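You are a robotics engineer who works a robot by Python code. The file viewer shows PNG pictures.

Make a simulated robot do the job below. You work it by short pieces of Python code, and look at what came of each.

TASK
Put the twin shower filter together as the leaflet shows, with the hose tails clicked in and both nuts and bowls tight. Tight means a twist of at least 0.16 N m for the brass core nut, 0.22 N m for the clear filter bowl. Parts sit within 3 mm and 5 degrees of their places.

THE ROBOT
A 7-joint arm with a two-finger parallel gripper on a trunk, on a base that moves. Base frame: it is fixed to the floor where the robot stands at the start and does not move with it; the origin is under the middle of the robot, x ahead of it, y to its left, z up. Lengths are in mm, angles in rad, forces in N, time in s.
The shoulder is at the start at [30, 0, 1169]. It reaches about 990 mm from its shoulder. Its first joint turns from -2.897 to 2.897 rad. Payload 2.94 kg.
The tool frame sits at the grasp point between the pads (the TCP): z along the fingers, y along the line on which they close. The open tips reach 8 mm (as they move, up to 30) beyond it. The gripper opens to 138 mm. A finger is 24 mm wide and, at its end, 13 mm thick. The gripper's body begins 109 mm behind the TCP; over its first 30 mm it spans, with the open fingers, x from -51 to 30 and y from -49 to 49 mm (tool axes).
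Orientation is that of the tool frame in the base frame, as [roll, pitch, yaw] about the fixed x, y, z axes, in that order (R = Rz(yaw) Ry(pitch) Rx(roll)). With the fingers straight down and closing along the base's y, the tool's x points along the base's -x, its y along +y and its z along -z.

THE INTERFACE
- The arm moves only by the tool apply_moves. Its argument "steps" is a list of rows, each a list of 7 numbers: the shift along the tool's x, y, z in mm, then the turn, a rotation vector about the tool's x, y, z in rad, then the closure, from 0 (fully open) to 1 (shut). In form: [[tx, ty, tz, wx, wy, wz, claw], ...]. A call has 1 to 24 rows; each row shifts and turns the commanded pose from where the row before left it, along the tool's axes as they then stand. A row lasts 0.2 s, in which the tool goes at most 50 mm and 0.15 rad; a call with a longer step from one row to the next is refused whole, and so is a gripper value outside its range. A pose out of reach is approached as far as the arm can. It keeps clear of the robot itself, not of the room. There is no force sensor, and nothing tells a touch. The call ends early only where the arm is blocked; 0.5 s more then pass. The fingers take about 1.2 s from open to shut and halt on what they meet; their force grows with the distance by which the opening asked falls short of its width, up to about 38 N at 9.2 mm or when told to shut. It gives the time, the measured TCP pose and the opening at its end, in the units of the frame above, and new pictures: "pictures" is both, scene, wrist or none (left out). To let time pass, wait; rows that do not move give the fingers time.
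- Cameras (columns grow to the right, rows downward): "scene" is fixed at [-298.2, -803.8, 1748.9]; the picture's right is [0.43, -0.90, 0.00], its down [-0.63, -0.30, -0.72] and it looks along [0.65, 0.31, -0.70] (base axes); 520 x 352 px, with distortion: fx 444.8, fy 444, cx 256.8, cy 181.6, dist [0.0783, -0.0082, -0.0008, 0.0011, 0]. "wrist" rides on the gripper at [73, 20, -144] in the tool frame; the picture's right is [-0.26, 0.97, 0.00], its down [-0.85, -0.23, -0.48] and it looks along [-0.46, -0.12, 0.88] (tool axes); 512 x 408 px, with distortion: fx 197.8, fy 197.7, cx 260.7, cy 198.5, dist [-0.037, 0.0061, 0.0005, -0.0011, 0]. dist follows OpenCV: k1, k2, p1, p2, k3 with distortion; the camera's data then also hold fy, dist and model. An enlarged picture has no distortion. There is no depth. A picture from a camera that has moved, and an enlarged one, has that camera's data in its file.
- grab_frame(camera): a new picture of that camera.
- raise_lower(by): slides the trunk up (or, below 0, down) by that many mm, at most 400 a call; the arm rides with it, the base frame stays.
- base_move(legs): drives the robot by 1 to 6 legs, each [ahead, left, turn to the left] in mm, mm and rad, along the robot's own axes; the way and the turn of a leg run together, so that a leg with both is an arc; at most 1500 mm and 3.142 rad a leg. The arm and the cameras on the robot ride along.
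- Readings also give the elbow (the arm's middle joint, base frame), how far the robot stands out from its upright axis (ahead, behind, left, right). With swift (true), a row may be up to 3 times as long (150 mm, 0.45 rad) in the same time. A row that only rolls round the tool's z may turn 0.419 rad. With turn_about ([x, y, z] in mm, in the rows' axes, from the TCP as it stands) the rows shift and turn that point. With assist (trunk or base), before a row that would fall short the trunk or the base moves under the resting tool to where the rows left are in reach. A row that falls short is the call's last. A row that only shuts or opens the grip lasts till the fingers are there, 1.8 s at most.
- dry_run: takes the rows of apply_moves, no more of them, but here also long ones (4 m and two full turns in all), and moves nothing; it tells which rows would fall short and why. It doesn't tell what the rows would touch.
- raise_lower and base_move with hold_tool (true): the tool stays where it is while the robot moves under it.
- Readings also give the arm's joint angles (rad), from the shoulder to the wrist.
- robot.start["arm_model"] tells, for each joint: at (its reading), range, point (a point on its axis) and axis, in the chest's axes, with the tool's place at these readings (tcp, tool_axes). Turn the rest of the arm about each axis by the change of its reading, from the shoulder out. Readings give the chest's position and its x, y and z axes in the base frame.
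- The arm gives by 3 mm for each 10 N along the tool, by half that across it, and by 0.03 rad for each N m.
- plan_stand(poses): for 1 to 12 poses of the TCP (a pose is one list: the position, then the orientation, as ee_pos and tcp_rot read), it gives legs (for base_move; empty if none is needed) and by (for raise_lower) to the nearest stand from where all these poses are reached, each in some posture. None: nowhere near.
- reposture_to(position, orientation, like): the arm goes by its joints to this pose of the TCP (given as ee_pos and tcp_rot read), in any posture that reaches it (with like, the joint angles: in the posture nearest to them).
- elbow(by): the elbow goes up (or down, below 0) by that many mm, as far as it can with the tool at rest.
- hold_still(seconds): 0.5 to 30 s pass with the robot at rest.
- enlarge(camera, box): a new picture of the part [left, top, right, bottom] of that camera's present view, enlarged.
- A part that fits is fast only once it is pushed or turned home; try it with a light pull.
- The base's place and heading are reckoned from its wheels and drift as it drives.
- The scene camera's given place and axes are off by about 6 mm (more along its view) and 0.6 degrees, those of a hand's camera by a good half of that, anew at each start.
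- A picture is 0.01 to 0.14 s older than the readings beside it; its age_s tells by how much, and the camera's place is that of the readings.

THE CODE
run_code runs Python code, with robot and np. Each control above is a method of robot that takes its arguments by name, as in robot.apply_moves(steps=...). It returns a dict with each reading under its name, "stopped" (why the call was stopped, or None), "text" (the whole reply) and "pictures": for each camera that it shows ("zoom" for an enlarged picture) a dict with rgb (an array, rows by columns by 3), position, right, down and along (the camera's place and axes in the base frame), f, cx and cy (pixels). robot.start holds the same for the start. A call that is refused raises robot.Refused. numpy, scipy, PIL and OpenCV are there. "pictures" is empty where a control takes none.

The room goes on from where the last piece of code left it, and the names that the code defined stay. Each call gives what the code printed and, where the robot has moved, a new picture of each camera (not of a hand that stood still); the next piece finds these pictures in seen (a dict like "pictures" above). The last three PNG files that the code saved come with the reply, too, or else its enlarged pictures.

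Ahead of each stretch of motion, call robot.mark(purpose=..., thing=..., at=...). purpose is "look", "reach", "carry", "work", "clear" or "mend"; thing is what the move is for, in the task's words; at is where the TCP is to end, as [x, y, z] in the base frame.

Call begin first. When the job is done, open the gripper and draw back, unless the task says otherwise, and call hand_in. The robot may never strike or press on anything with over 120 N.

Request:
begin()

```text
The code runs in /workdir/runs/start0.
time_s: 0.0
ee_pos: [-28.9, -317.3, 1160.1]
tcp_rot: [3.13, -0.003, -3.006]
opening: 137.9
joint angles: [0.185, -0.578, -1.15, 2.079, -0.534, 1.367, -1.276]
elbow: [-158.0, 2.7, 1478.2]
trunk travel left (down, up): [-389.0, 65.0]
robot x, y, heading: [4.3, -1.8, 0.001]
stands out: [283.0, 283.0, 283.0, 412.0]
chest position: [0.2, 0.0, 1167.8]
chest axes: [[1.0, 0.0, 0.0], [0.0, 1.0, 0.0], [0.0, 0.0, 1.0]]
at 0 s; pictures: scene, wrist
```

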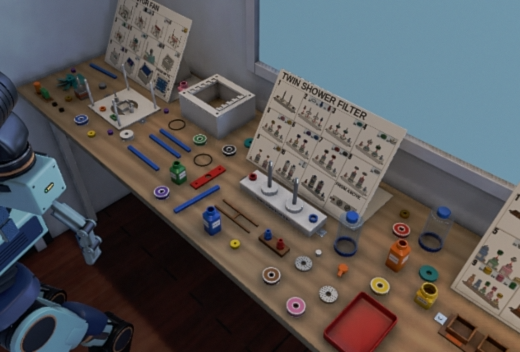

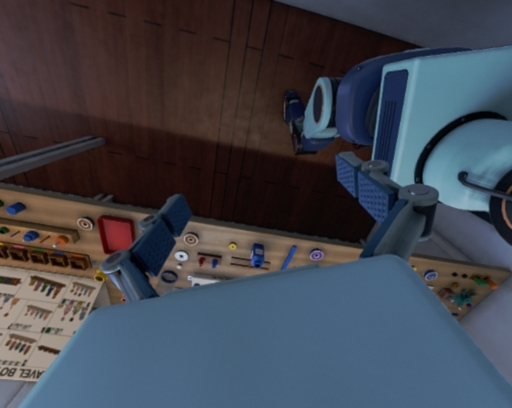

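```python
from PIL import Image
import json
print({k:v for k,v in robot.start.items() if k not in('pictures',)})
print({k:{kk:vv for kk,vv in v.items() if kk!='rgb'} for k,v in robot.start['pictures'].items()})
def zoom(cam,box,name):
    r=robot.enlarge(camera=cam,box=box)
    p=r['pictures']['zoom']
    Image.fromarray(p['rgb']).save(name)
    print(name,p['rgb'].shape,{kk:vv for kk,vv in p.items() if kk!='rgb'})
    return p
z1=zoom('scene',[240,60,420,230],'z1.png')
z2=zoom('scene',[220,160,380,330],'z2.png')
z3=zoom('scene',[320,180,470,330],'z3.png')
```

```text
{'stopped': None, 'text': 'time_s: 0.0\nee_pos: [-28.9, -317.3, 1160.1]\ntcp_rot: [3.13, -0.003, -3.006]\nopening: 137.9\njoint angles: [0.185, -0.578, -1.15, 2.079, -0.534, 1.367, -1.276]\nelbow: [-158.0, 2.7, 1478.2]\ntrunk travel left (down, up): [-389.0, 65.0]\nrobot x, y, heading: [4.3, -1.8, 0.001]\nstands out: [283.0, 283.0, 283.0, 412.0]\nchest position: [0.2, 0.0, 1167.8]\nchest axes: [[1.0, 0.0, 0.0], [0.0, 1.0, 0.0], [0.0, 0.0, 1.0]]', 'time_s': 0.0, 'ee_pos': [-28.9, -317.3, 1160.1], 'tcp_rot': [3.13, -0.003, -3.006], 'opening': 137.9, 'joint angles': [0.185, -0.578, -1.15, 2.079, -0.534, 1.367, -1.276], 'elbow': [-158.0, 2.7, 1478.2], 'trunk travel left (down, up)': [-389.0, 65.0], 'robot x, y, heading': [4.3, -1.8, 0.001], 'stands out': [283.0, 283.0, 283.0, 412.0], 'chest position': [0.2, 0.0, 1167.8], 'chest axes': [[1.0, 0.0, 0.0], [0.0, 1.0, 0.0], [0.0, 0.0, 1.0]], 'arm_model': {'at': [0.18518, -0.57701, -1.1507, 2.07816, -0.53442, 1.36712, -1.27549], 'range': [[-2.86234, 2.86234], [-1.46608, 2.05949], [-2.56563, 2.56563], [0.03491, 2.56563], [-2.86234, 2.86234], [-2.00713, 2.00713], [-3.00197, 3.00197]], 'point': [[30.0, 0.0, -140.0], [30.0, 0.0, 0.0], [-27.9, 10.8, 90.5], [-157.3, 3.3,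 309.3], [-124.9, -109.1, 314.2], [-28.0, -320.5, 263.6], [-28.3, -319.8, 193.6]], 'axis': [[0.0, 0.0, -1.0], [0.184, 0.9829, 0.0], [-0.5362, 0.1004, 0.8381], [0.8272, 0.26, 0.4981], [0.4073, -0.8882, -0.2128], [0.909, 0.4167, 0.0005], [-0.004, 0.01, -0.9999]], 'slides': [False, False, False, False, False, False, False], 'tcp': [-29.1, -317.8, -8.4], 'tool_axes': [[-0.991, -0.1341, 0.0026], [-0.134, 0.9909, 0.0104], [-0.004, 0.01, -0.9999]]}}
{'scene': {'position': array([-298.2, -803.8, 1748.9]), 'right': array([ 0.4269, -0.9043,  0.    ]), 'down': array([-0.6302, -0.2975, -0.7172]), 'along': array([ 0.6485,  0.3061, -0.6969]), 'f': 444.8, 'cx': 256.8, 'cy': 181.6, 'fy': 444.0, 'dist': array([ 0.0783, -0.0082, -0.0008,  0.0011,  0.    ]), 'model': 'radial', 'age_s': 0.081}, 'wrist': {'position': array([-103.8, -310.7, 1304.8]), 'right': array([0.1297, 0.9915, 0.008 ]), 'down': array([ 0.8738, -0.1181,  0.4717]), 'along': array([ 0.4687, -0.0541, -0.8817]), 'f': 197.8, 'cx': 260.7, 'cy': 198.5, 'fy': 197.7, 'dist': array([-0.037 ,  0.0061,  0.0005, -0.0011,  0.    ]), 'model': 'radial', 'age_s': 0.117}}
z1.png (353, 520, 3) {'position': array([-298.2, -803.8, 1748.9]), 'right': array([ 0.4269, -0.9043,  0.    ]), 'down': array([-0.6302, -0.2975, -0.7172]), 'along': array([ 0.6485,  0.3061, -0.6969]), 'f': 926.7, 'cx': 109.4, 'cy': 252.0, 'age_s': 0.081}
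z2.png (353, 520, 3) {'position': array([-298.2, -803.8, 1748.9]), 'right': array([ 0.4269, -0.9043,  0.    ]), 'down': array([-0.6302, -0.2975, -0.7172]), 'along': array([ 0.6485,  0.3061, -0.6969]), 'f': 928.5, 'cx': 170.7, 'cy': 45.1, 'age_s': 0.081}
z3.png (353, 520, 3) {'position': array([-298.2, -803.8, 1748.9]), 'right': array([ 0.4269, -0.9043,  0.    ]), 'down': array([-0.6302, -0.2975, -0.7172]), 'along': array([ 0.6485,  0.3061, -0.6969]), 'f': 1055.3, 'cx': -62.6, 'cy': 3.6, 'age_s': 0.081}
at 0 s; pictures: z1.png, z2.png, z3.png
```

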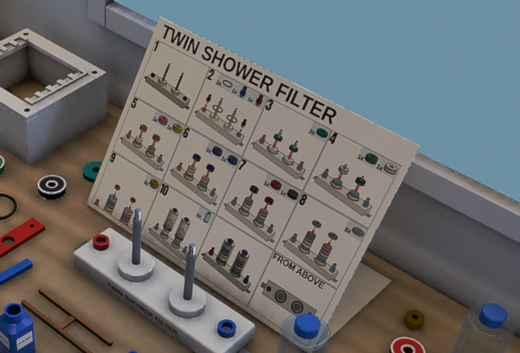

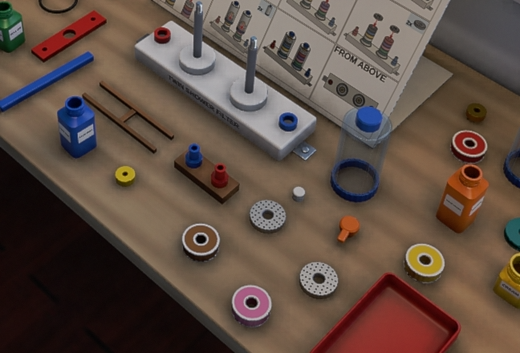

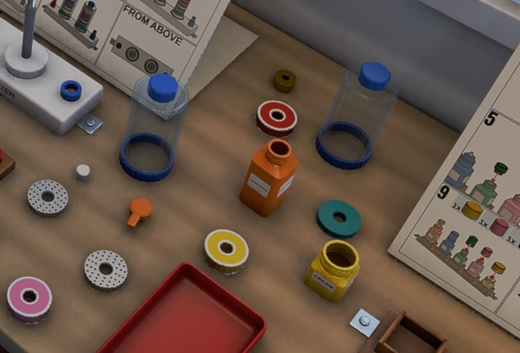

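```python
def zoomup(cam,box,name,s=2):
    r=robot.enlarge(camera=cam,box=box)
    p=r['pictures']['zoom']
    im=Image.fromarray(p['rgb'])
    im.resize((im.width*s,im.height*s),Image.LANCZOS).save(name)
    print(name,p['rgb'].shape,p['f'],p['cx'],p['cy'])
    return p
z1=zoomup('scene',[258,80,344,138],'z1.png')
z2=zoomup('scene',[320,105,406,163],'z2.png')
z3=zoomup('scene',[248,115,334,173],'z3.png')
```

```text
z1.png (353, 520, 3) 2699.4 -7.1 615.8
z2.png (353, 520, 3) 2709.2 -381.6 465.3
z3.png (353, 520, 3) 2696.9 53.1 404.3
at 0 s; pictures: z1.png, z2.png, z3.png
```

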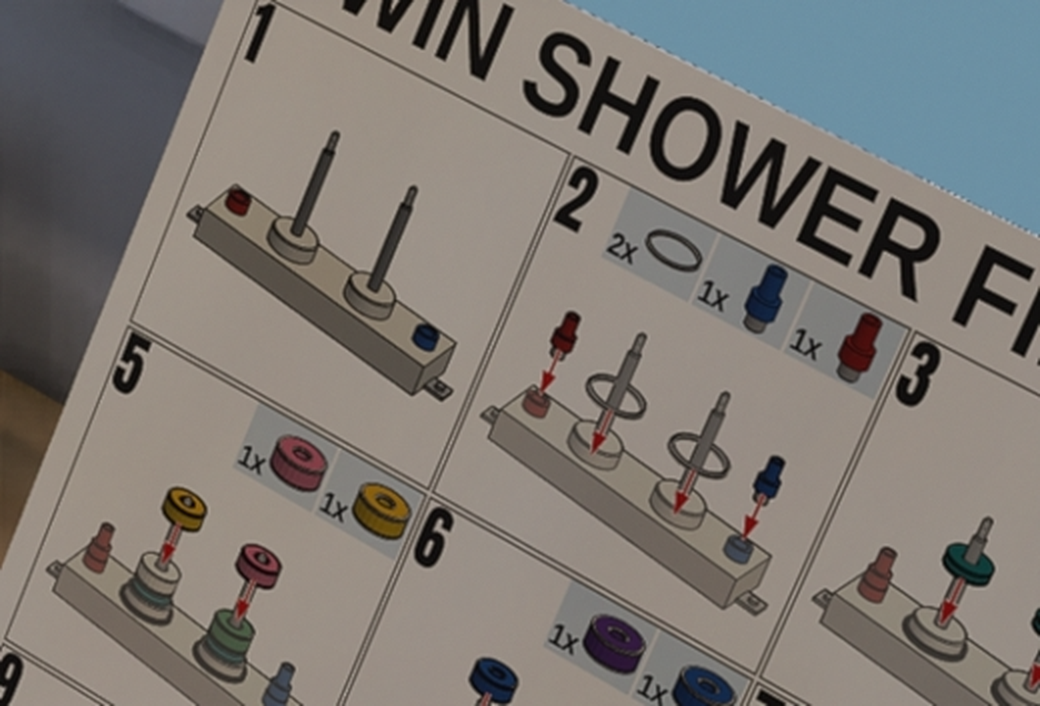

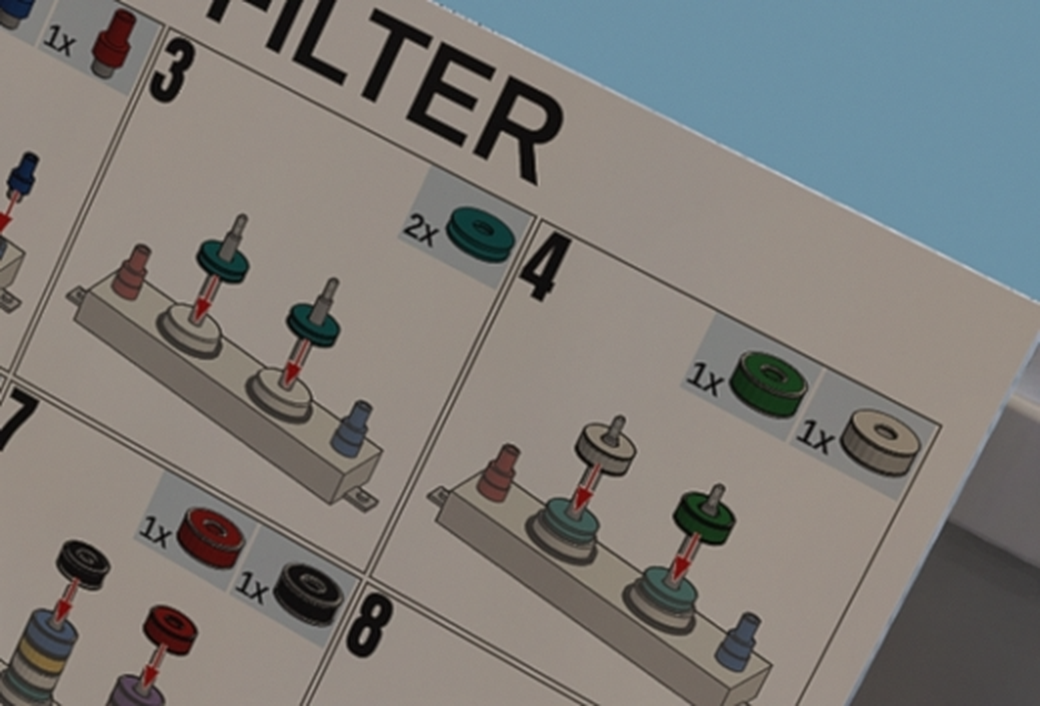

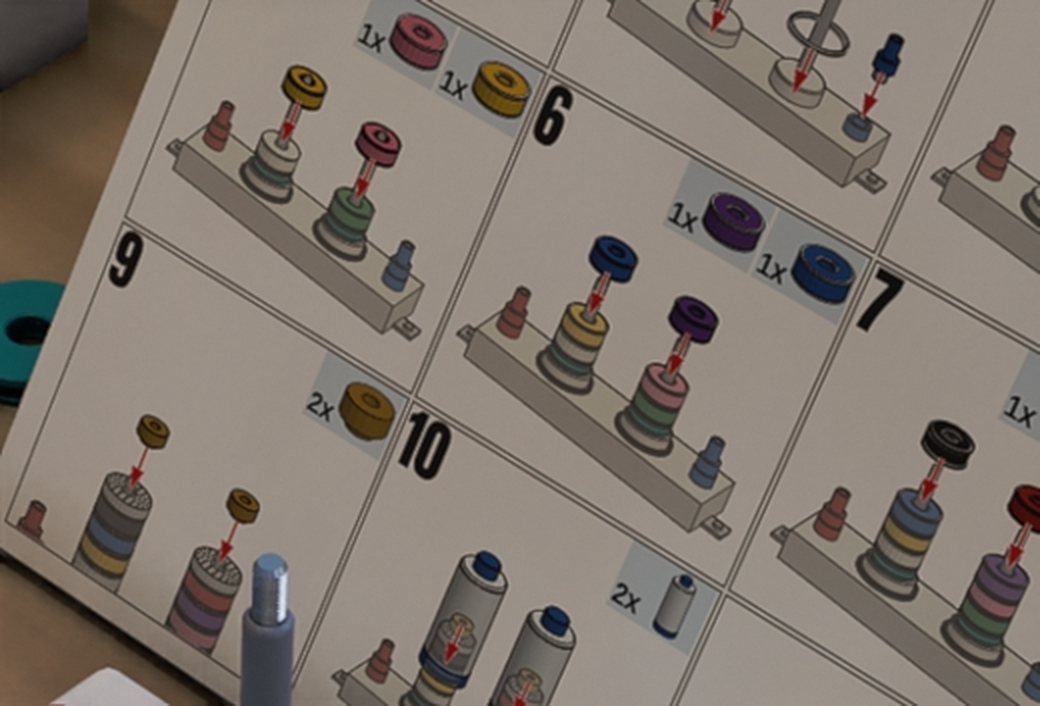

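```python
z1=zoomup('scene',[310,135,396,193],'z1.png')
z2=zoomup('scene',[275,150,361,208],'z2.png')
z3=zoomup('scene',[315,165,401,223],'z3.png')
```

```text
z1.png (353, 520, 3) 2709.2 -321.9 283.6
z2.png (353, 520, 3) 2704.6 -110.8 192.4
z3.png (353, 520, 3) 2709.2 -352.1 100.8
at 0 s; pictures: z1.png, z2.png, z3.png
```

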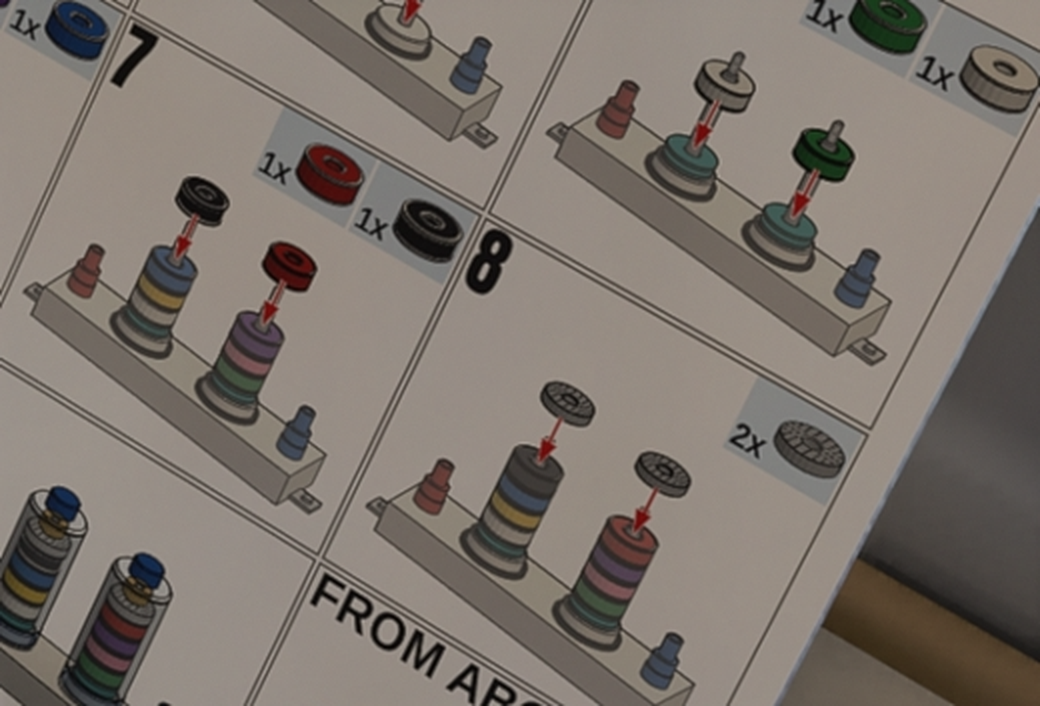

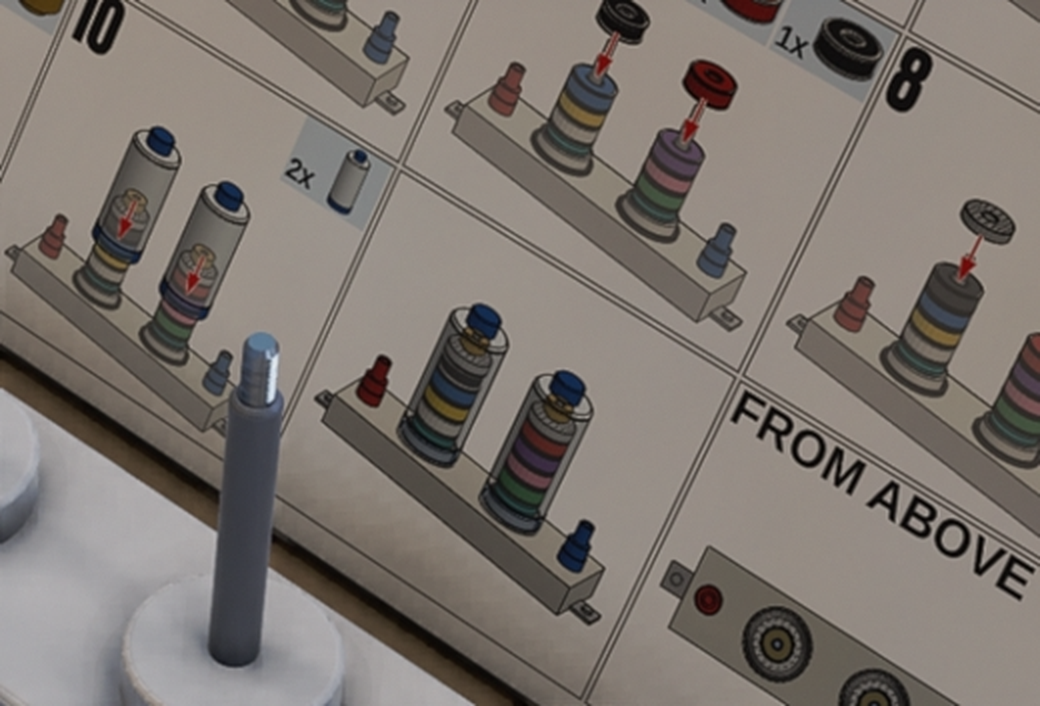

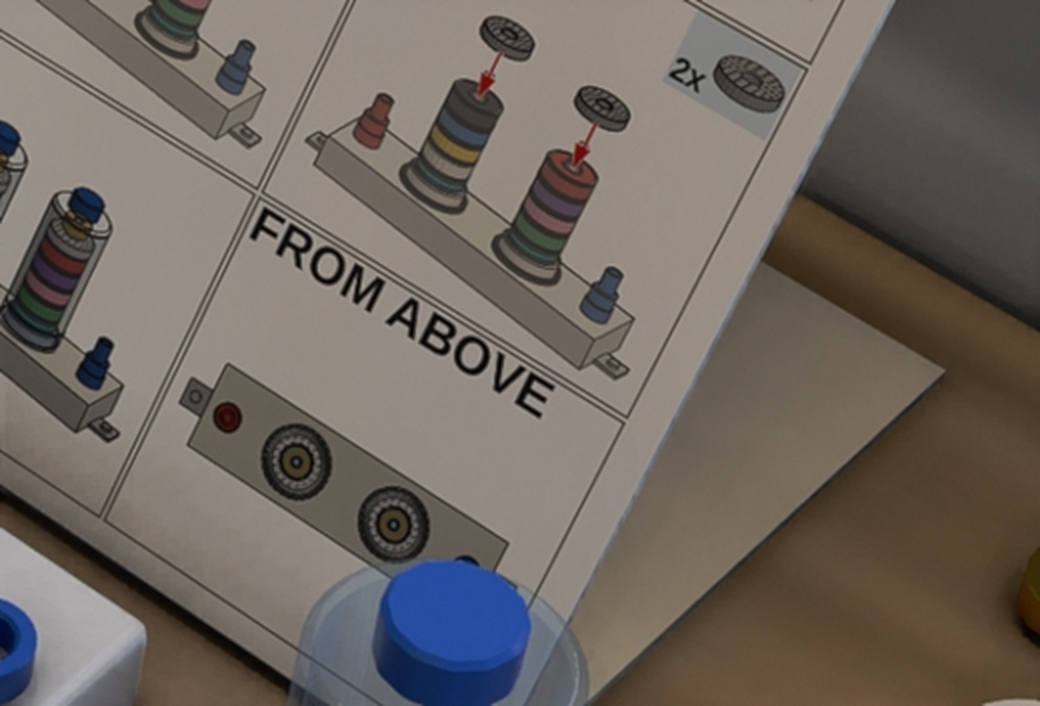

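```python
z1=zoomup('scene',[130,100,270,195],'z1.png')
z2=zoomup('scene',[15,55,175,165],'z2.png')
z3=zoomup('scene',[140,160,280,255],'z3.png')
```

```text
z1.png (353, 520, 3) 1654.1 469.8 303.0
z2.png (353, 520, 3) 1434.8 773.2 405.4
z3.png (353, 520, 3) 1652.7 432.8 80.3
at 0 s; pictures: z1.png, z2.png, z3.png
```

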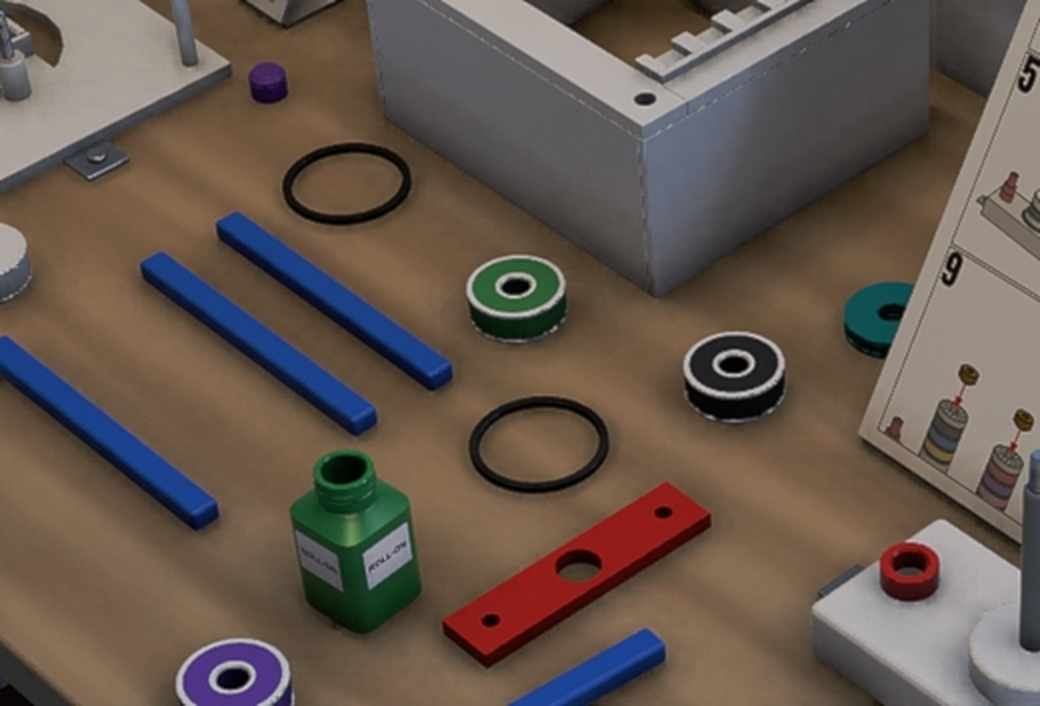

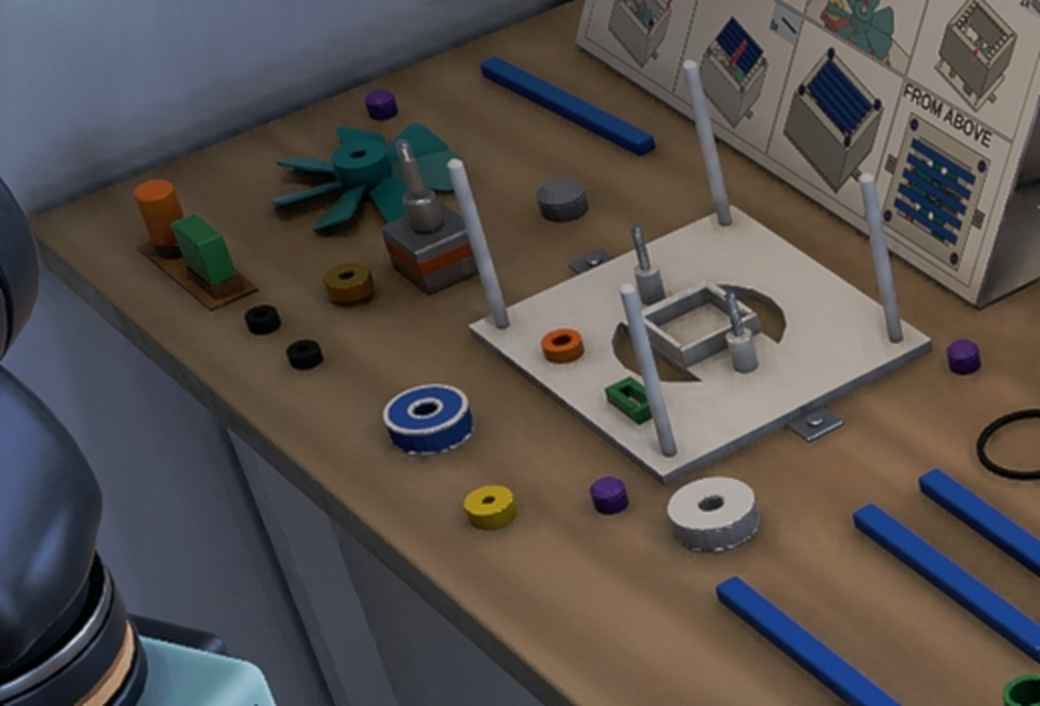

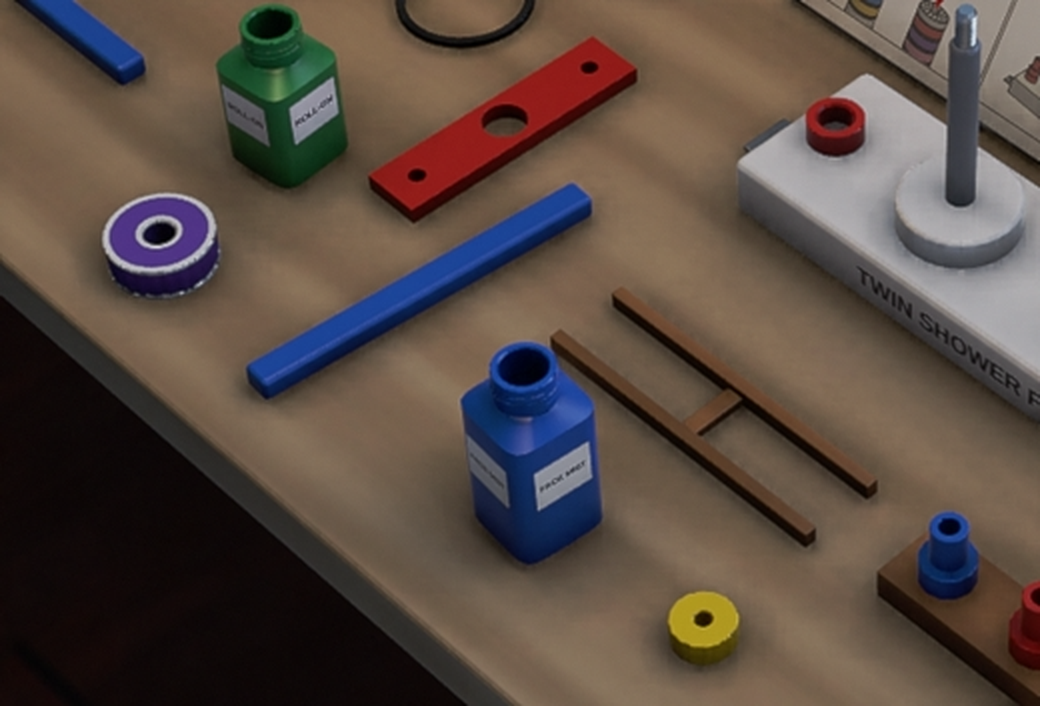

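```python
z1=zoomup('scene',[235,155,335,245],'z1.png')
z2=zoomup('scene',[250,220,336,278],'z2.png')
z3=zoomup('scene',[320,200,410,265],'z3.png')
```

```text
z1.png (353, 520, 3) 1742.9 149.9 104.3
z2.png (353, 520, 3) 2696.9 41.1 -231.7
z3.png (353, 520, 3) 2418.5 -323.4 -99.5
at 0 s; pictures: z1.png, z2.png, z3.png
```

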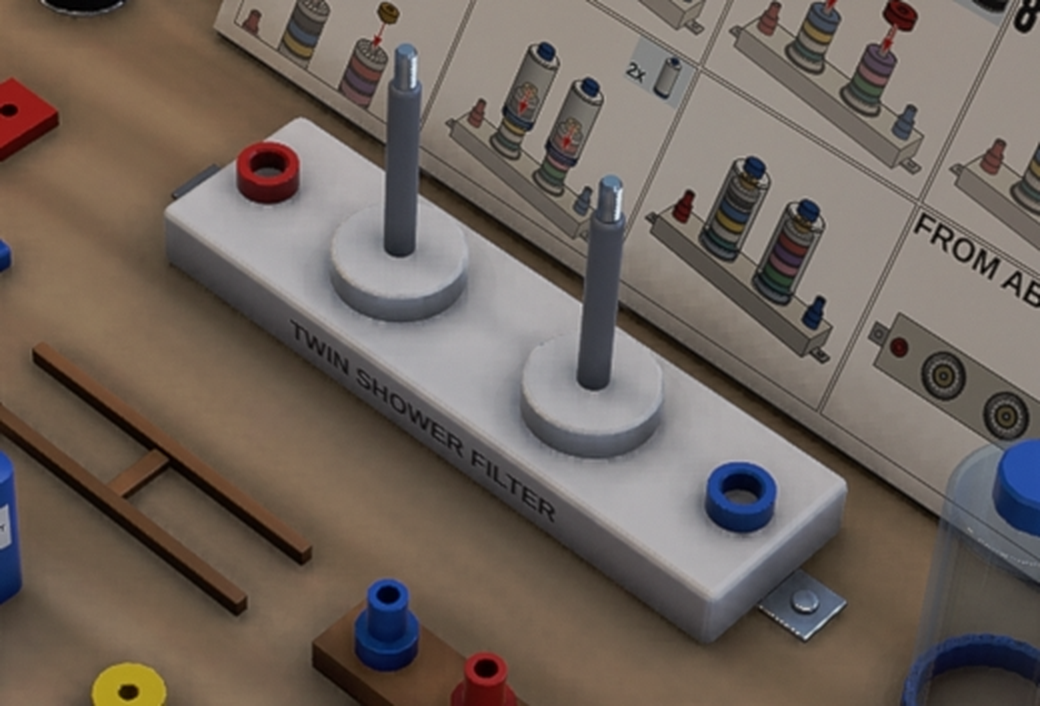

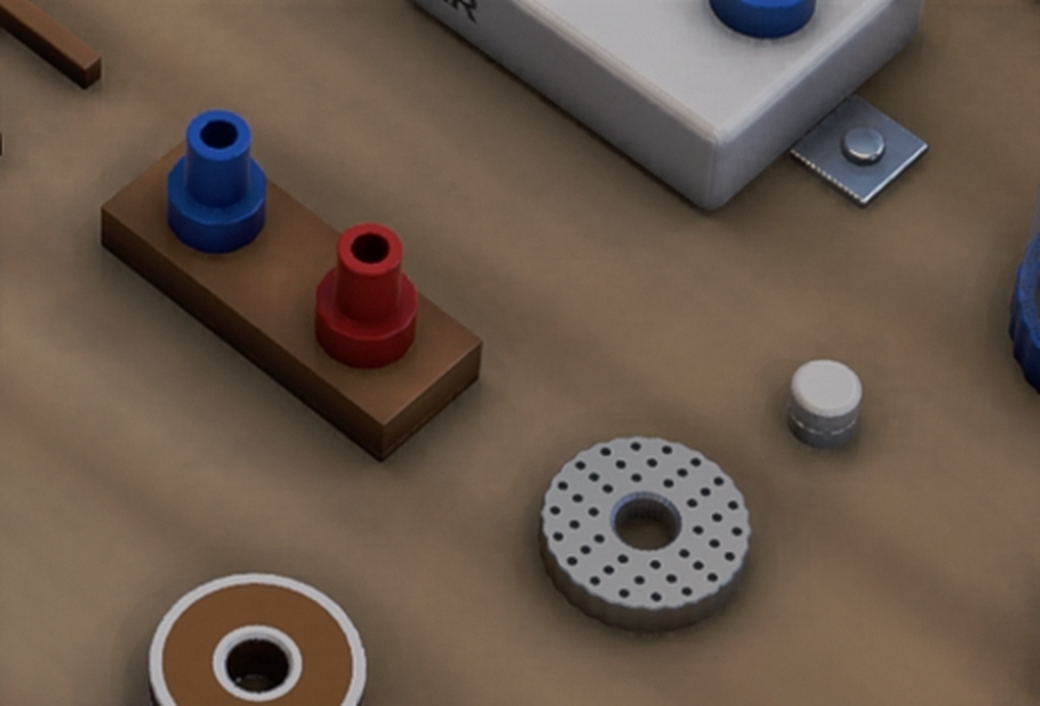

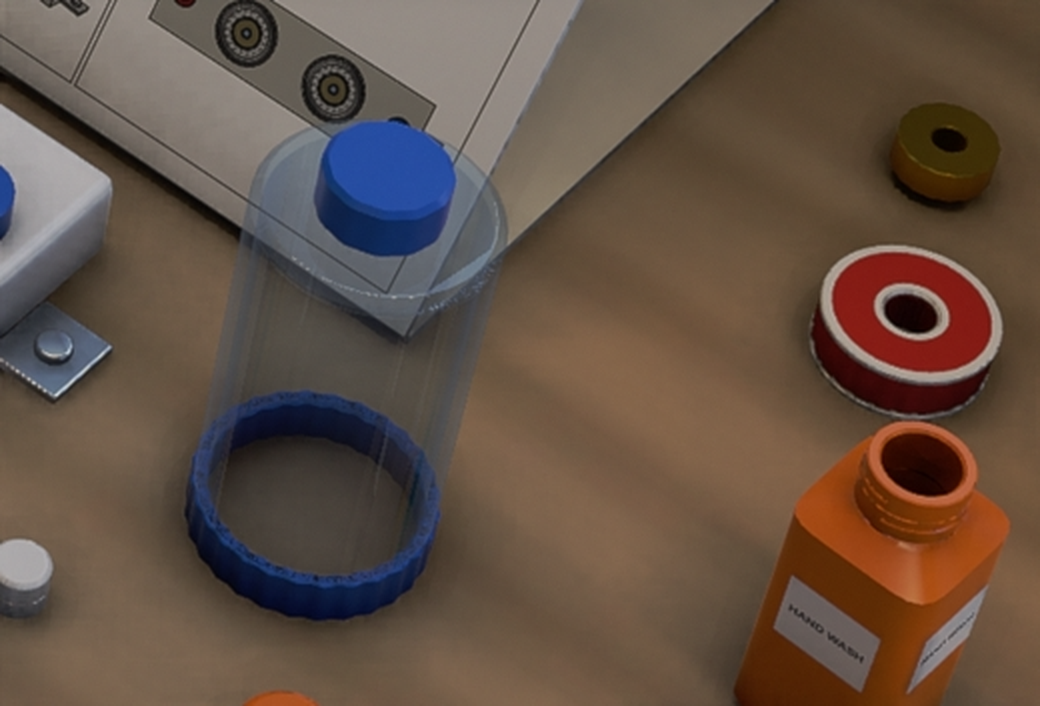

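```python
z1=zoomup('scene',[380,195,470,290],'z1.png')
z2=zoomup('scene',[255,255,400,345],'z2.png')
z3=zoomup('wrist',[0,170,400,400],'z3.png')
```

```text
z1.png (353, 520, 3) 1667.0 -360.7 -49.9
z2.png (353, 520, 3) 1611.0 6.7 -249.1
z3.png (410, 512, 3) 240.8 333.7 136.5
at 0 s; pictures: z1.png, z2.png, z3.png
```

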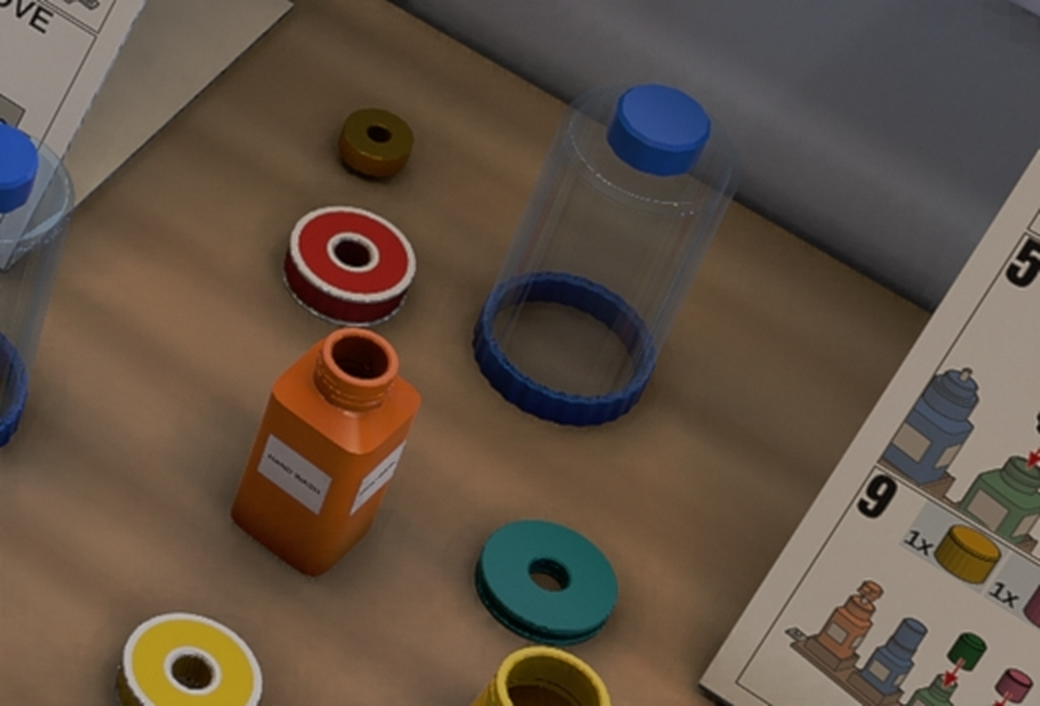

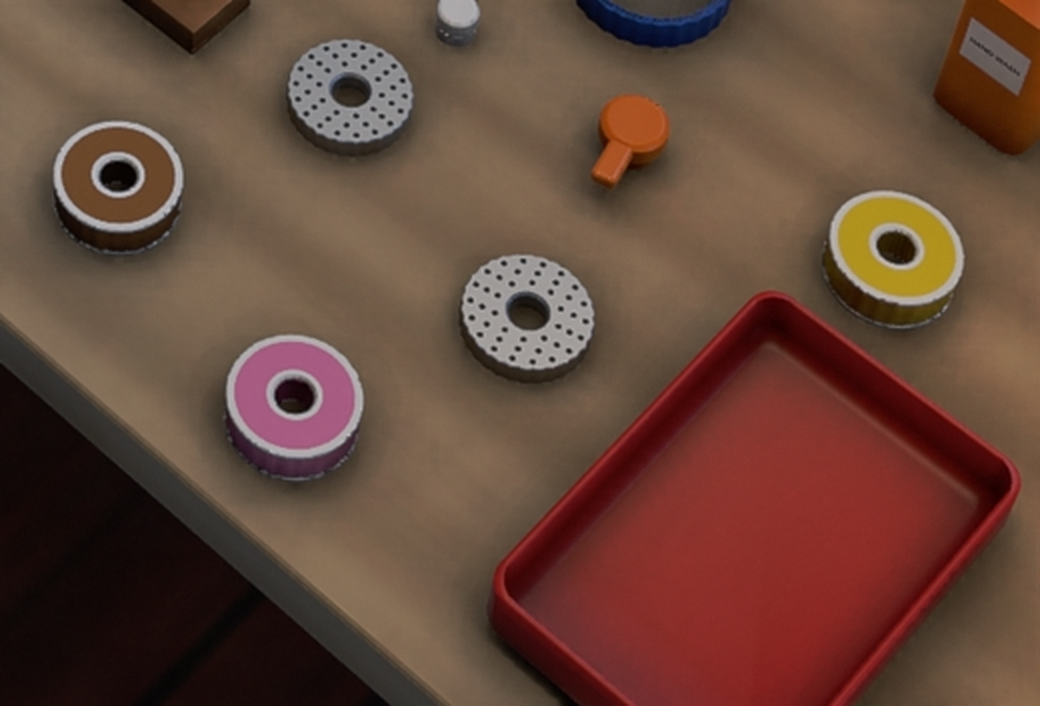

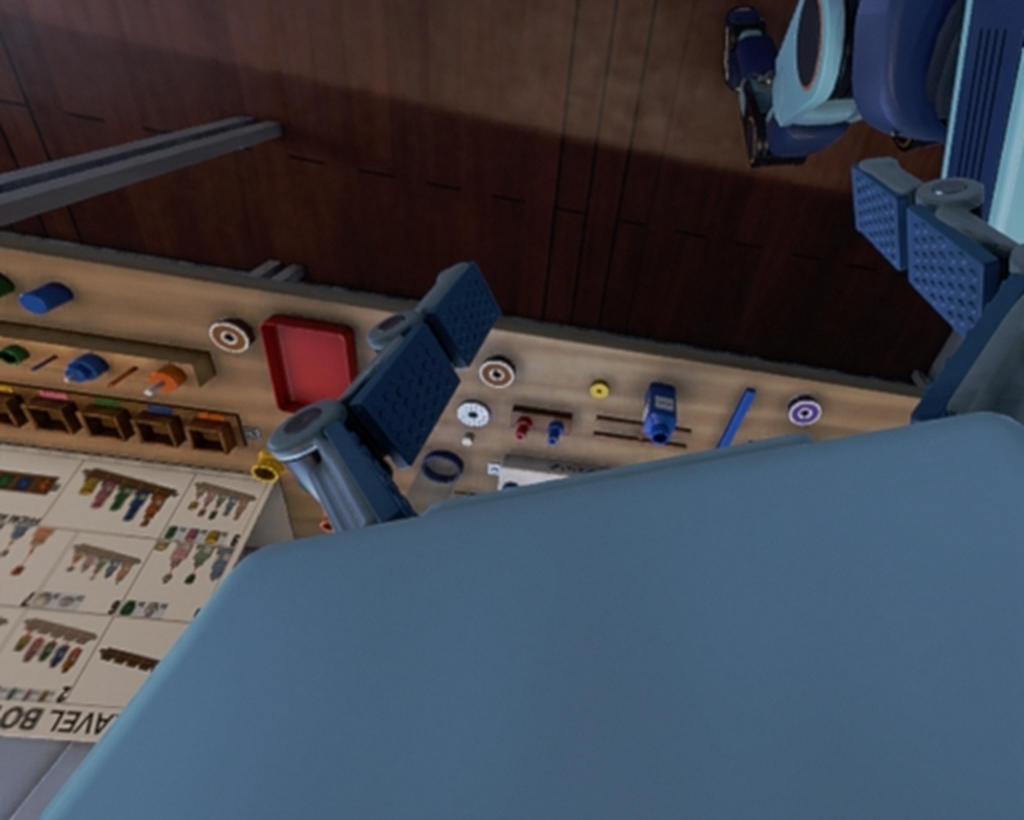

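```python
import cv2
from scipy.spatial.transform import Rotation as Rot
np.set_printoptions(precision=2,suppress=True,linewidth=150)
def camR(p): return np.array([p['right'],p['down'],p['along']]).T
def ray(p,u,v):
    if 'dist' in p and p.get('dist') is not None:
        K=np.array([[p['f'],0,p['cx']],[0,p.get('fy',p['f']),p['cy']],[0,0,1]])
        x,y=cv2.undistortPointsIter(np.array([[[u,v]]],float),K,np.array(p['dist'],float),None,None,(cv2.TERM_CRITERIA_COUNT|cv2.TERM_CRITERIA_EPS,50,1e-9))[0,0]
    else:
        x=(u-p['cx'])/p['f']; y=(v-p['cy'])/p.get('fy',p['f'])
    d=camR(p)@np.array([x,y,1.]); return np.array(p['position'],float),d/np.linalg.norm(d)
def proj(p,X):
    X=np.atleast_2d(np.array(X,float))
    c=(X-np.array(p['position']))@camR(p)
    x=c[:,0]/c[:,2]; y=c[:,1]/c[:,2]
    if 'dist' in p and p.get('dist') is not None:
        k1,k2,p1,p2,k3=p['dist']; r2=x*x+y*y; rad=1+k1*r2+k2*r2**2+k3*r2**3
        x,y=x*rad+2*p1*x*y+p2*(r2+2*x*x), y*rad+p1*(r2+2*y*y)+2*p2*x*y
    return np.c_[p['f']*x+p['cx'],p.get('fy',p['f'])*y+p['cy']]
def onz(p,u,v,z):
    o,d=ray(p,u,v); return o+d*(z-o[2])/d[2]
def tri(rs):
    A=np.zeros((3,3));b=np.zeros(3)
    for o,d in rs:
        M=np.eye(3)-np.outer(d,d);A+=M;b+=M@o
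    X=np.linalg.solve(A,b)
    return X,[float(np.linalg.norm(np.cross(X-o,d))) for o,d in rs]
S0=robot.start['pictures']['scene']; W0=robot.start['pictures']['wrist']
def fake(p,f,cx,cy): return dict(position=p['position'],right=p['right'],down=p['down'],along=p['along'],f=f,cx=cx,cy=cy)
h=lambda u:(u-0.5)/2
print('brown',tri([ray(z2,h(118),h(175)),ray(z3,h(497),h(373))]))
print('mesh',tri([ray(z2,h(350),h(90)),ray(z3,h(473),h(414))]))
zz=fake(S0,1652.7,432.8,80.3)
print('purple',tri([ray(zz,h(160),h(233)),ray(z3,h(805),h(412))]))
print('ywash',tri([ray(zz,h(704),h(619)),ray(z3,h(599),h(390))]))
print('bottle',tri([ray(zz,h(524),h(367)),ray(z3,h(660),h(434))]))
```

```text
brown (array([ 270.36, -572.34,  828.37]), [7.259663705210983, 7.259663705211055])
mesh (array([ 340.9 , -629.45,  820.76]), [7.612142057541975, 7.612142057542059])
purple (array([ 383.88, -183.47,  839.21]), [10.427752414556807, 10.427752414556817])
ywash (array([ 317.06, -449.73,  827.94]), [8.1508508363225, 8.150850836322425])
bottle (array([ 340.83, -370.95,  893.64]), [10.600717077678365, 10.600717077678436])
at 0 s; pictures: none, as the robot has not moved
```

```python
ZT=810
A=fake(S0,1654.1,469.8,303.0); B=fake(S0,1434.8,773.2,405.4); C=fake(S0,1652.7,432.8,80.3)
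D=fake(S0,1742.9,149.9,104.3); E=fake(S0,2696.9,41.1,-231.7); F=fake(S0,2418.5,-323.4,-99.5); G=fake(S0,1667.0,-360.7,-49.9); H=fake(S0,1611.0,6.7,-249.1)
obs=dict(ringA=(A,347,183,2),ringB=(A,539,444,2),green=(A,516,286,16),black=(A,734,364,16),tealL=(A,893,312,10),
 blue=(B,427,408,16),white=(B,712,502,16),nutL=(B,348,276,12),purple=(C,160,233,16),
 sockR=(D,268,160,38),sockB=(D,741,486,38),rodLbase=(D,400,247,42),rodRbase=(D,593,381,42),
 tailB=(E,218,134,42),tailR=(E,370,247,42),mesh1=(H,350,90,8),mesh2=(H,528,311,8),pink=(H,294,395,16),yellow=(H,896,246,16),brown=(H,118,175,16),
 nutR=(G,378,133,12),red=(G,352,252,16),tealR=(G,549,574,10),bowl1=(F,314,488,12),bowl2=(G,566,335,12),
 orangeB=(G,360,357,95),greenB=(A,345,468,70),blueB=(C,524,367,85),
 leafL=(A,861,437,0),leafR=(F,406,340,0),boxcorner=(A,656,296,0),boxc2=(A,385,117,0),boxc3=(A,929,132,0),
 edge1=(H,0,315,0),edge2=(H,452,705,0),edge3=(B,33,218,0),back=(G,385,0,0),leaf2=(G,700,690,0),leafback=(G,293,5,0),
 basec1=(D,708,645,0),basec2=(D,168,262,0),basec3=(D,846,530,0))
M0={}
for k,(p,u,v,dz) in obs.items():
    M0[k]=onz(p,h(u),h(v),ZT+dz); print(k,M0[k])
def vert(p,u,v,xy):
    o,d=ray(p,u,v)
    t=np.dot(np.array(xy[:2])-o[:2],d[:2])/np.dot(d[:2],d[:2]); return o+t*d
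print('rodtop',vert(D,h(407),h(50),M0['rodLbase']),vert(D,h(611),h(183),M0['rodRbase']))
print('bowl top',vert(F,h(388),h(165),M0['bowl1']),vert(G,h(661),h(115),M0['bowl2']))
print('base top',vert(D,h(708),h(597),M0['basec1']))
print('box top',vert(A,h(645),h(138),M0['boxcorner']))
L1=fake(S0,926.7,109.4,252.0)
for u,v in [(160,17),(419,146)]:
    o,d=ray(L1,u,v); print([o+d*(z-o[2])/d[2] for z in (1000,1050,1100)])
```

```text
ringA [712.33 -19.85 812.  ]
ringB [ 590.59 -194.44  812.  ]
green [ 665.02 -140.62  826.  ]
black [ 658.75 -253.43  826.  ]
tealL [ 726.77 -296.9   820.  ]
blue [585.01 281.24 826.  ]
white [583.92  91.8  826.  ]
nutL [669.18 413.29 822.  ]
purple [ 405.92 -165.47  826.  ]
sockR [ 558.92 -385.79  848.  ]
sockB [ 481.45 -602.87  848.  ]
rodLbase [ 533.99 -451.25  852.  ]
rodRbase [ 501.94 -539.86  852.  ]
tailB [ 382.87 -514.38  852.  ]
tailR [ 368.61 -555.82  852.  ]
mesh1 [ 351.94 -626.66  818.  ]
mesh2 [ 294.62 -711.3   818.  ]
pink [ 228.38 -654.32  826.  ]
yellow [ 365.17 -814.65  826.  ]
brown [ 280.32 -569.68  826.  ]
nutR [ 626.75 -819.55  822.  ]
red [ 561.38 -823.22  826.  ]
tealR [ 456.45 -912.41  820.  ]
bowl1 [ 448.96 -705.92  822.  ]
bowl2 [ 559.34 -899.63  822.  ]
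orangeB [ 445.49 -833.3   905.  ]
greenB [ 481.08 -176.79  880.  ]
blueB [ 352.45 -364.91  895.  ]
leafL [ 655.53 -316.02  810.  ]
leafR [ 513.14 -711.64  810.  ]
boxcorner [ 702.44 -189.86  810.  ]
boxc2 [766.79  -6.22 810.  ]
boxc3 [ 867.39 -247.75  810.  ]
edge1 [ 223.45 -552.48  810.  ]
edge2 [ 160.54 -733.63  810.  ]
edge3 [649.19 641.79 810.  ]
back [ 710.08 -807.36  810.  ]
leaf2 [ 439.8 -966.   810. ]
leafback [ 691.96 -775.36  810.  ]
basec1 [ 441.41 -609.08  810.  ]
basec2 [ 527.88 -358.21  810.  ]
basec3 [ 510.73 -635.02  810.  ]
rodtop [ 534.19 -451.71  948.06] [ 502.04 -540.18  948.35]
bowl top [ 449.01 -706.27  938.7 ] [ 559.33 -899.77  937.19]
base top [ 440.88 -607.09  835.25]
box top [ 702.69 -190.25  897.27]
[array([ 911.06, -320.8 , 1000.  ]), array([ 830.32, -353.05, 1050.  ]), array([ 749.59, -385.29, 1100.  ])]
[array([ 753.18, -757.5 , 1000.  ]), array([ 682.99, -760.59, 1050.  ]), array([ 612.79, -763.68, 1100.  ])]
at 0 s; pictures: none, as the robot has not moved
```

```python
z1=zoomup('scene',[0,130,260,352],'z1.png')
z2=zoomup('wrist',[256,20,512,230],'z2.png')
z3=zoomup('scene',[40,190,130,275],'z3.png')
```

```text
z1.png (353, 520, 3) 711.8 425.0 82.6
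z2.png (410, 512, 3) 363.1 14.4 349.0
z3.png (353, 520, 3) 1859.6 969.0 -35.1
at 0 s; pictures: z1.png, z2.png, z3.png
```

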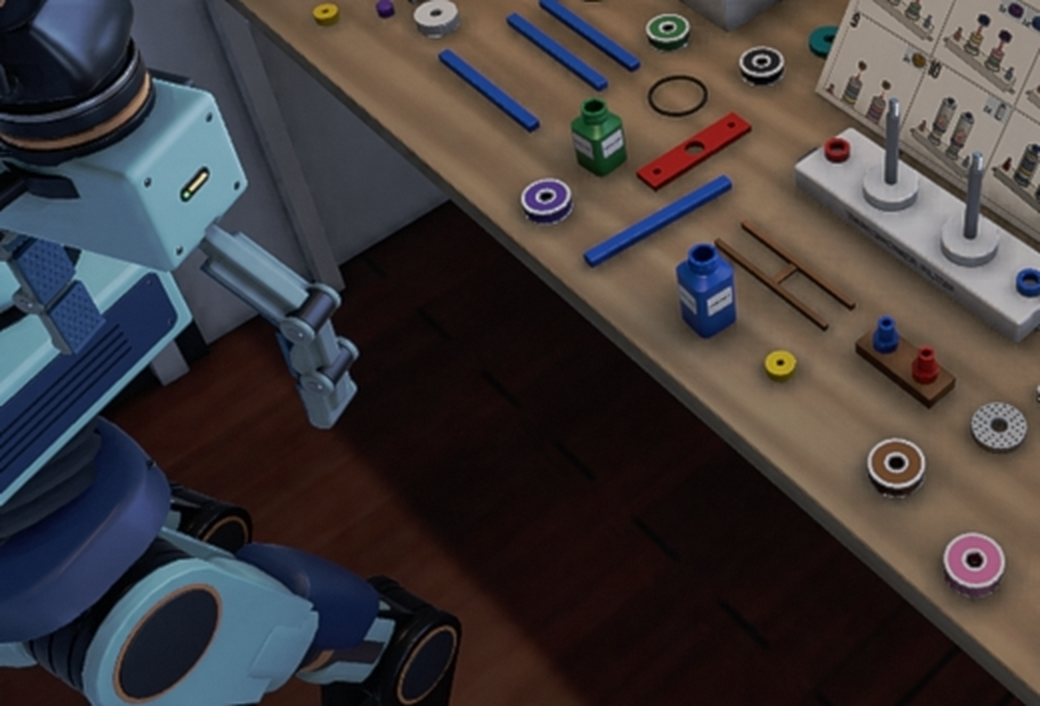

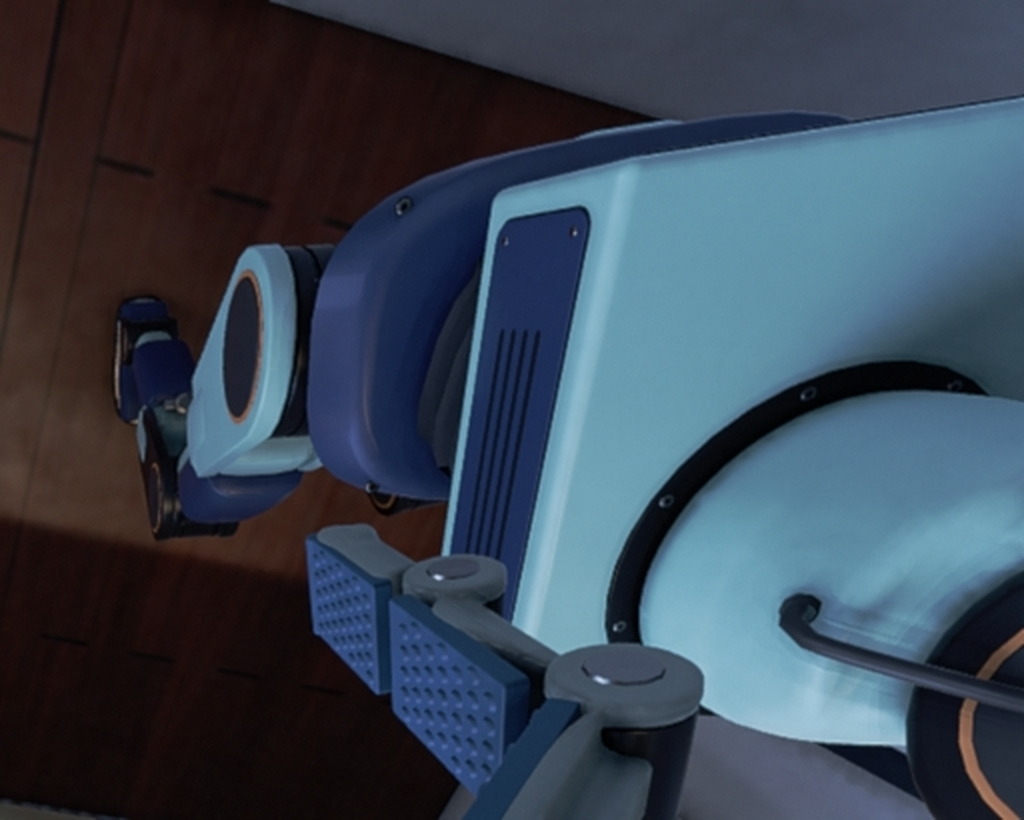

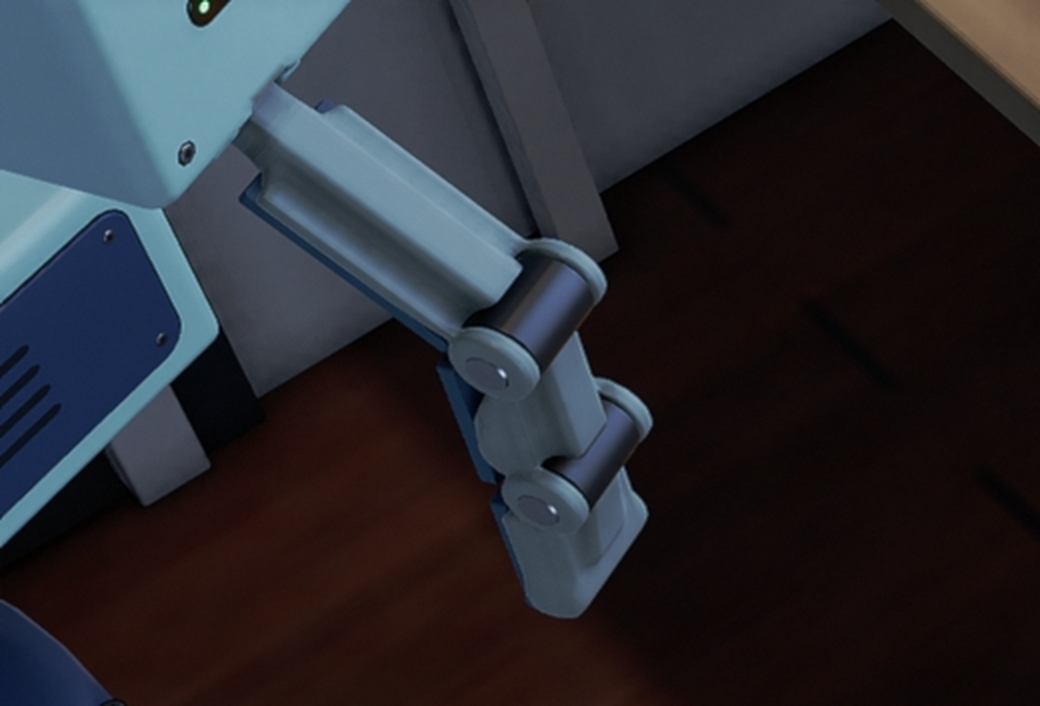

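```python
print('pelvis screw',tri([ray(z1,h(150),h(466)),ray(z2,h(372),h(488))]))
print('knee',tri([ray(z1,h(428),h(663)),ray(z2,h(153),h(490))]))
print('hip',tri([ray(z1,h(168),h(641)),ray(z2,h(243),h(347))]))
print('leg foot',onz(z1,h(335),h(292),0),onz(z1,h(172),h(384),0))
print('wrist: leg',onz(W0,103,142,0),onz(W0,145,205,0))
AM=robot.start['arm_model']
q0=np.array(AM['at']); PT=np.array(AM['point']); AX=np.array(AM['axis']); AX/=np.linalg.norm(AX,axis=1)[:,None]
QR=np.array(AM['range'])
def fk(q):
    R=np.eye(3);t=np.zeros(3);pts=[];axs=[]
    for i in range(7):
        p=R@PT[i]+t;a=R@AX[i];pts.append(p);axs.append(a)
        Ri=Rot.from_rotvec(a*(q[i]-q0[i])).as_matrix()
        R=Ri@R;t=Ri@(t-p)+p
    return R@np.array(AM['tcp'])+t,R@np.array(AM['tool_axes']).T,np.array(pts),np.array(axs)
p,R,pts,axs=fk(np.zeros(7));print(p,R,pts,axs)
print(Rot.from_euler('xyz',robot.start['tcp_rot']).as_matrix(),fk(q0)[1])
e1=np.array([160.54,-733.63]);e3=np.array([649.19,641.79])
vv=(e3-e1)/np.linalg.norm(e3-e1);uu=np.array([vv[1],-vv[0]]);YAW=np.arctan2(uu[1],uu[0]);print(uu,vv,YAW)
for k,X in M0.items(): print(k,round(X[:2]@uu),round(X[:2]@vv))
```

```text
pelvis screw (array([  -7.2 , -151.64,  945.09]), [1.45824226199569, 1.4582422619957531])
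knee (array([  84.06, -198.53,  531.59]), [5.233873132697723, 5.233873132697704])
hip (array([ -71.23, -187.91,  846.9 ]), [2.30333526504493, 2.3033352650449244])
leg foot [709.03 592.42   0.  ] [456.95 694.97   0.  ]
wrist: leg [   32.36 -1362.86     0.  ] [  526.91 -1275.57     0.  ]
[ 29.97  -0.1  981.98] [[ 1. -0.  0.]
 [ 0.  1.  0.]
 [-0.  0.  1.]] [[  30.      0.   -140.  ]
 [  30.      0.      0.  ]
 [  30.01   -0.04  107.98]
 [  64.16   -0.04  359.99]
 [  30.     -0.02  471.97]
 [  29.96   -0.06  709.96]
 [  29.97   -0.08  779.97]] [[ 0.  0. -1.]
 [-0.  1.  0.]
 [ 0.  0.  1.]
 [-0.  1. -0.]
 [ 0. -0.  1.]
 [-0.  1.  0.]
 [ 0.  0.  1.]]
[[-0.99 -0.14 -0.  ]
 [-0.14  0.99  0.01]
 [ 0.    0.01 -1.  ]] [[-0.99 -0.13 -0.  ]
 [-0.13  0.99  0.01]
 [ 0.    0.01 -1.  ]]
[ 0.94 -0.33] [0.33 0.94] -0.34136488925272646
ringA 678 220
ringB 622 14
green 674 90
black 706 -18
tealL 784 -36
blue 457 461
white 519 282
nutL 492 613
purple 438 -20
sockR 656 -176
sockB 655 -407
rodLbase 654 -246
rodRbase 654 -341
tailB 533 -357
tailR 533 -400
mesh1 541 -473
mesh2 516 -572
pink 434 -540
yellow 617 -645
brown 455 -443
nutR 865 -562
red 805 -588
tealR 736 -707
bowl1 659 -515
bowl2 828 -660
orangeB 699 -636
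greenB 513 -6
blueB 454 -226
leafL 724 -78
leafR 722 -499
boxcorner 725 56
boxc2 725 251
boxc3 900 57
edge1 396 -446
edge2 397 -638
edge3 397 822
back 939 -523
leaf2 738 -763
leafback 912 -499
basec1 620 -426
basec2 617 -161
basec3 694 -427
at 0 s; pictures: none, as the robot has not moved
```

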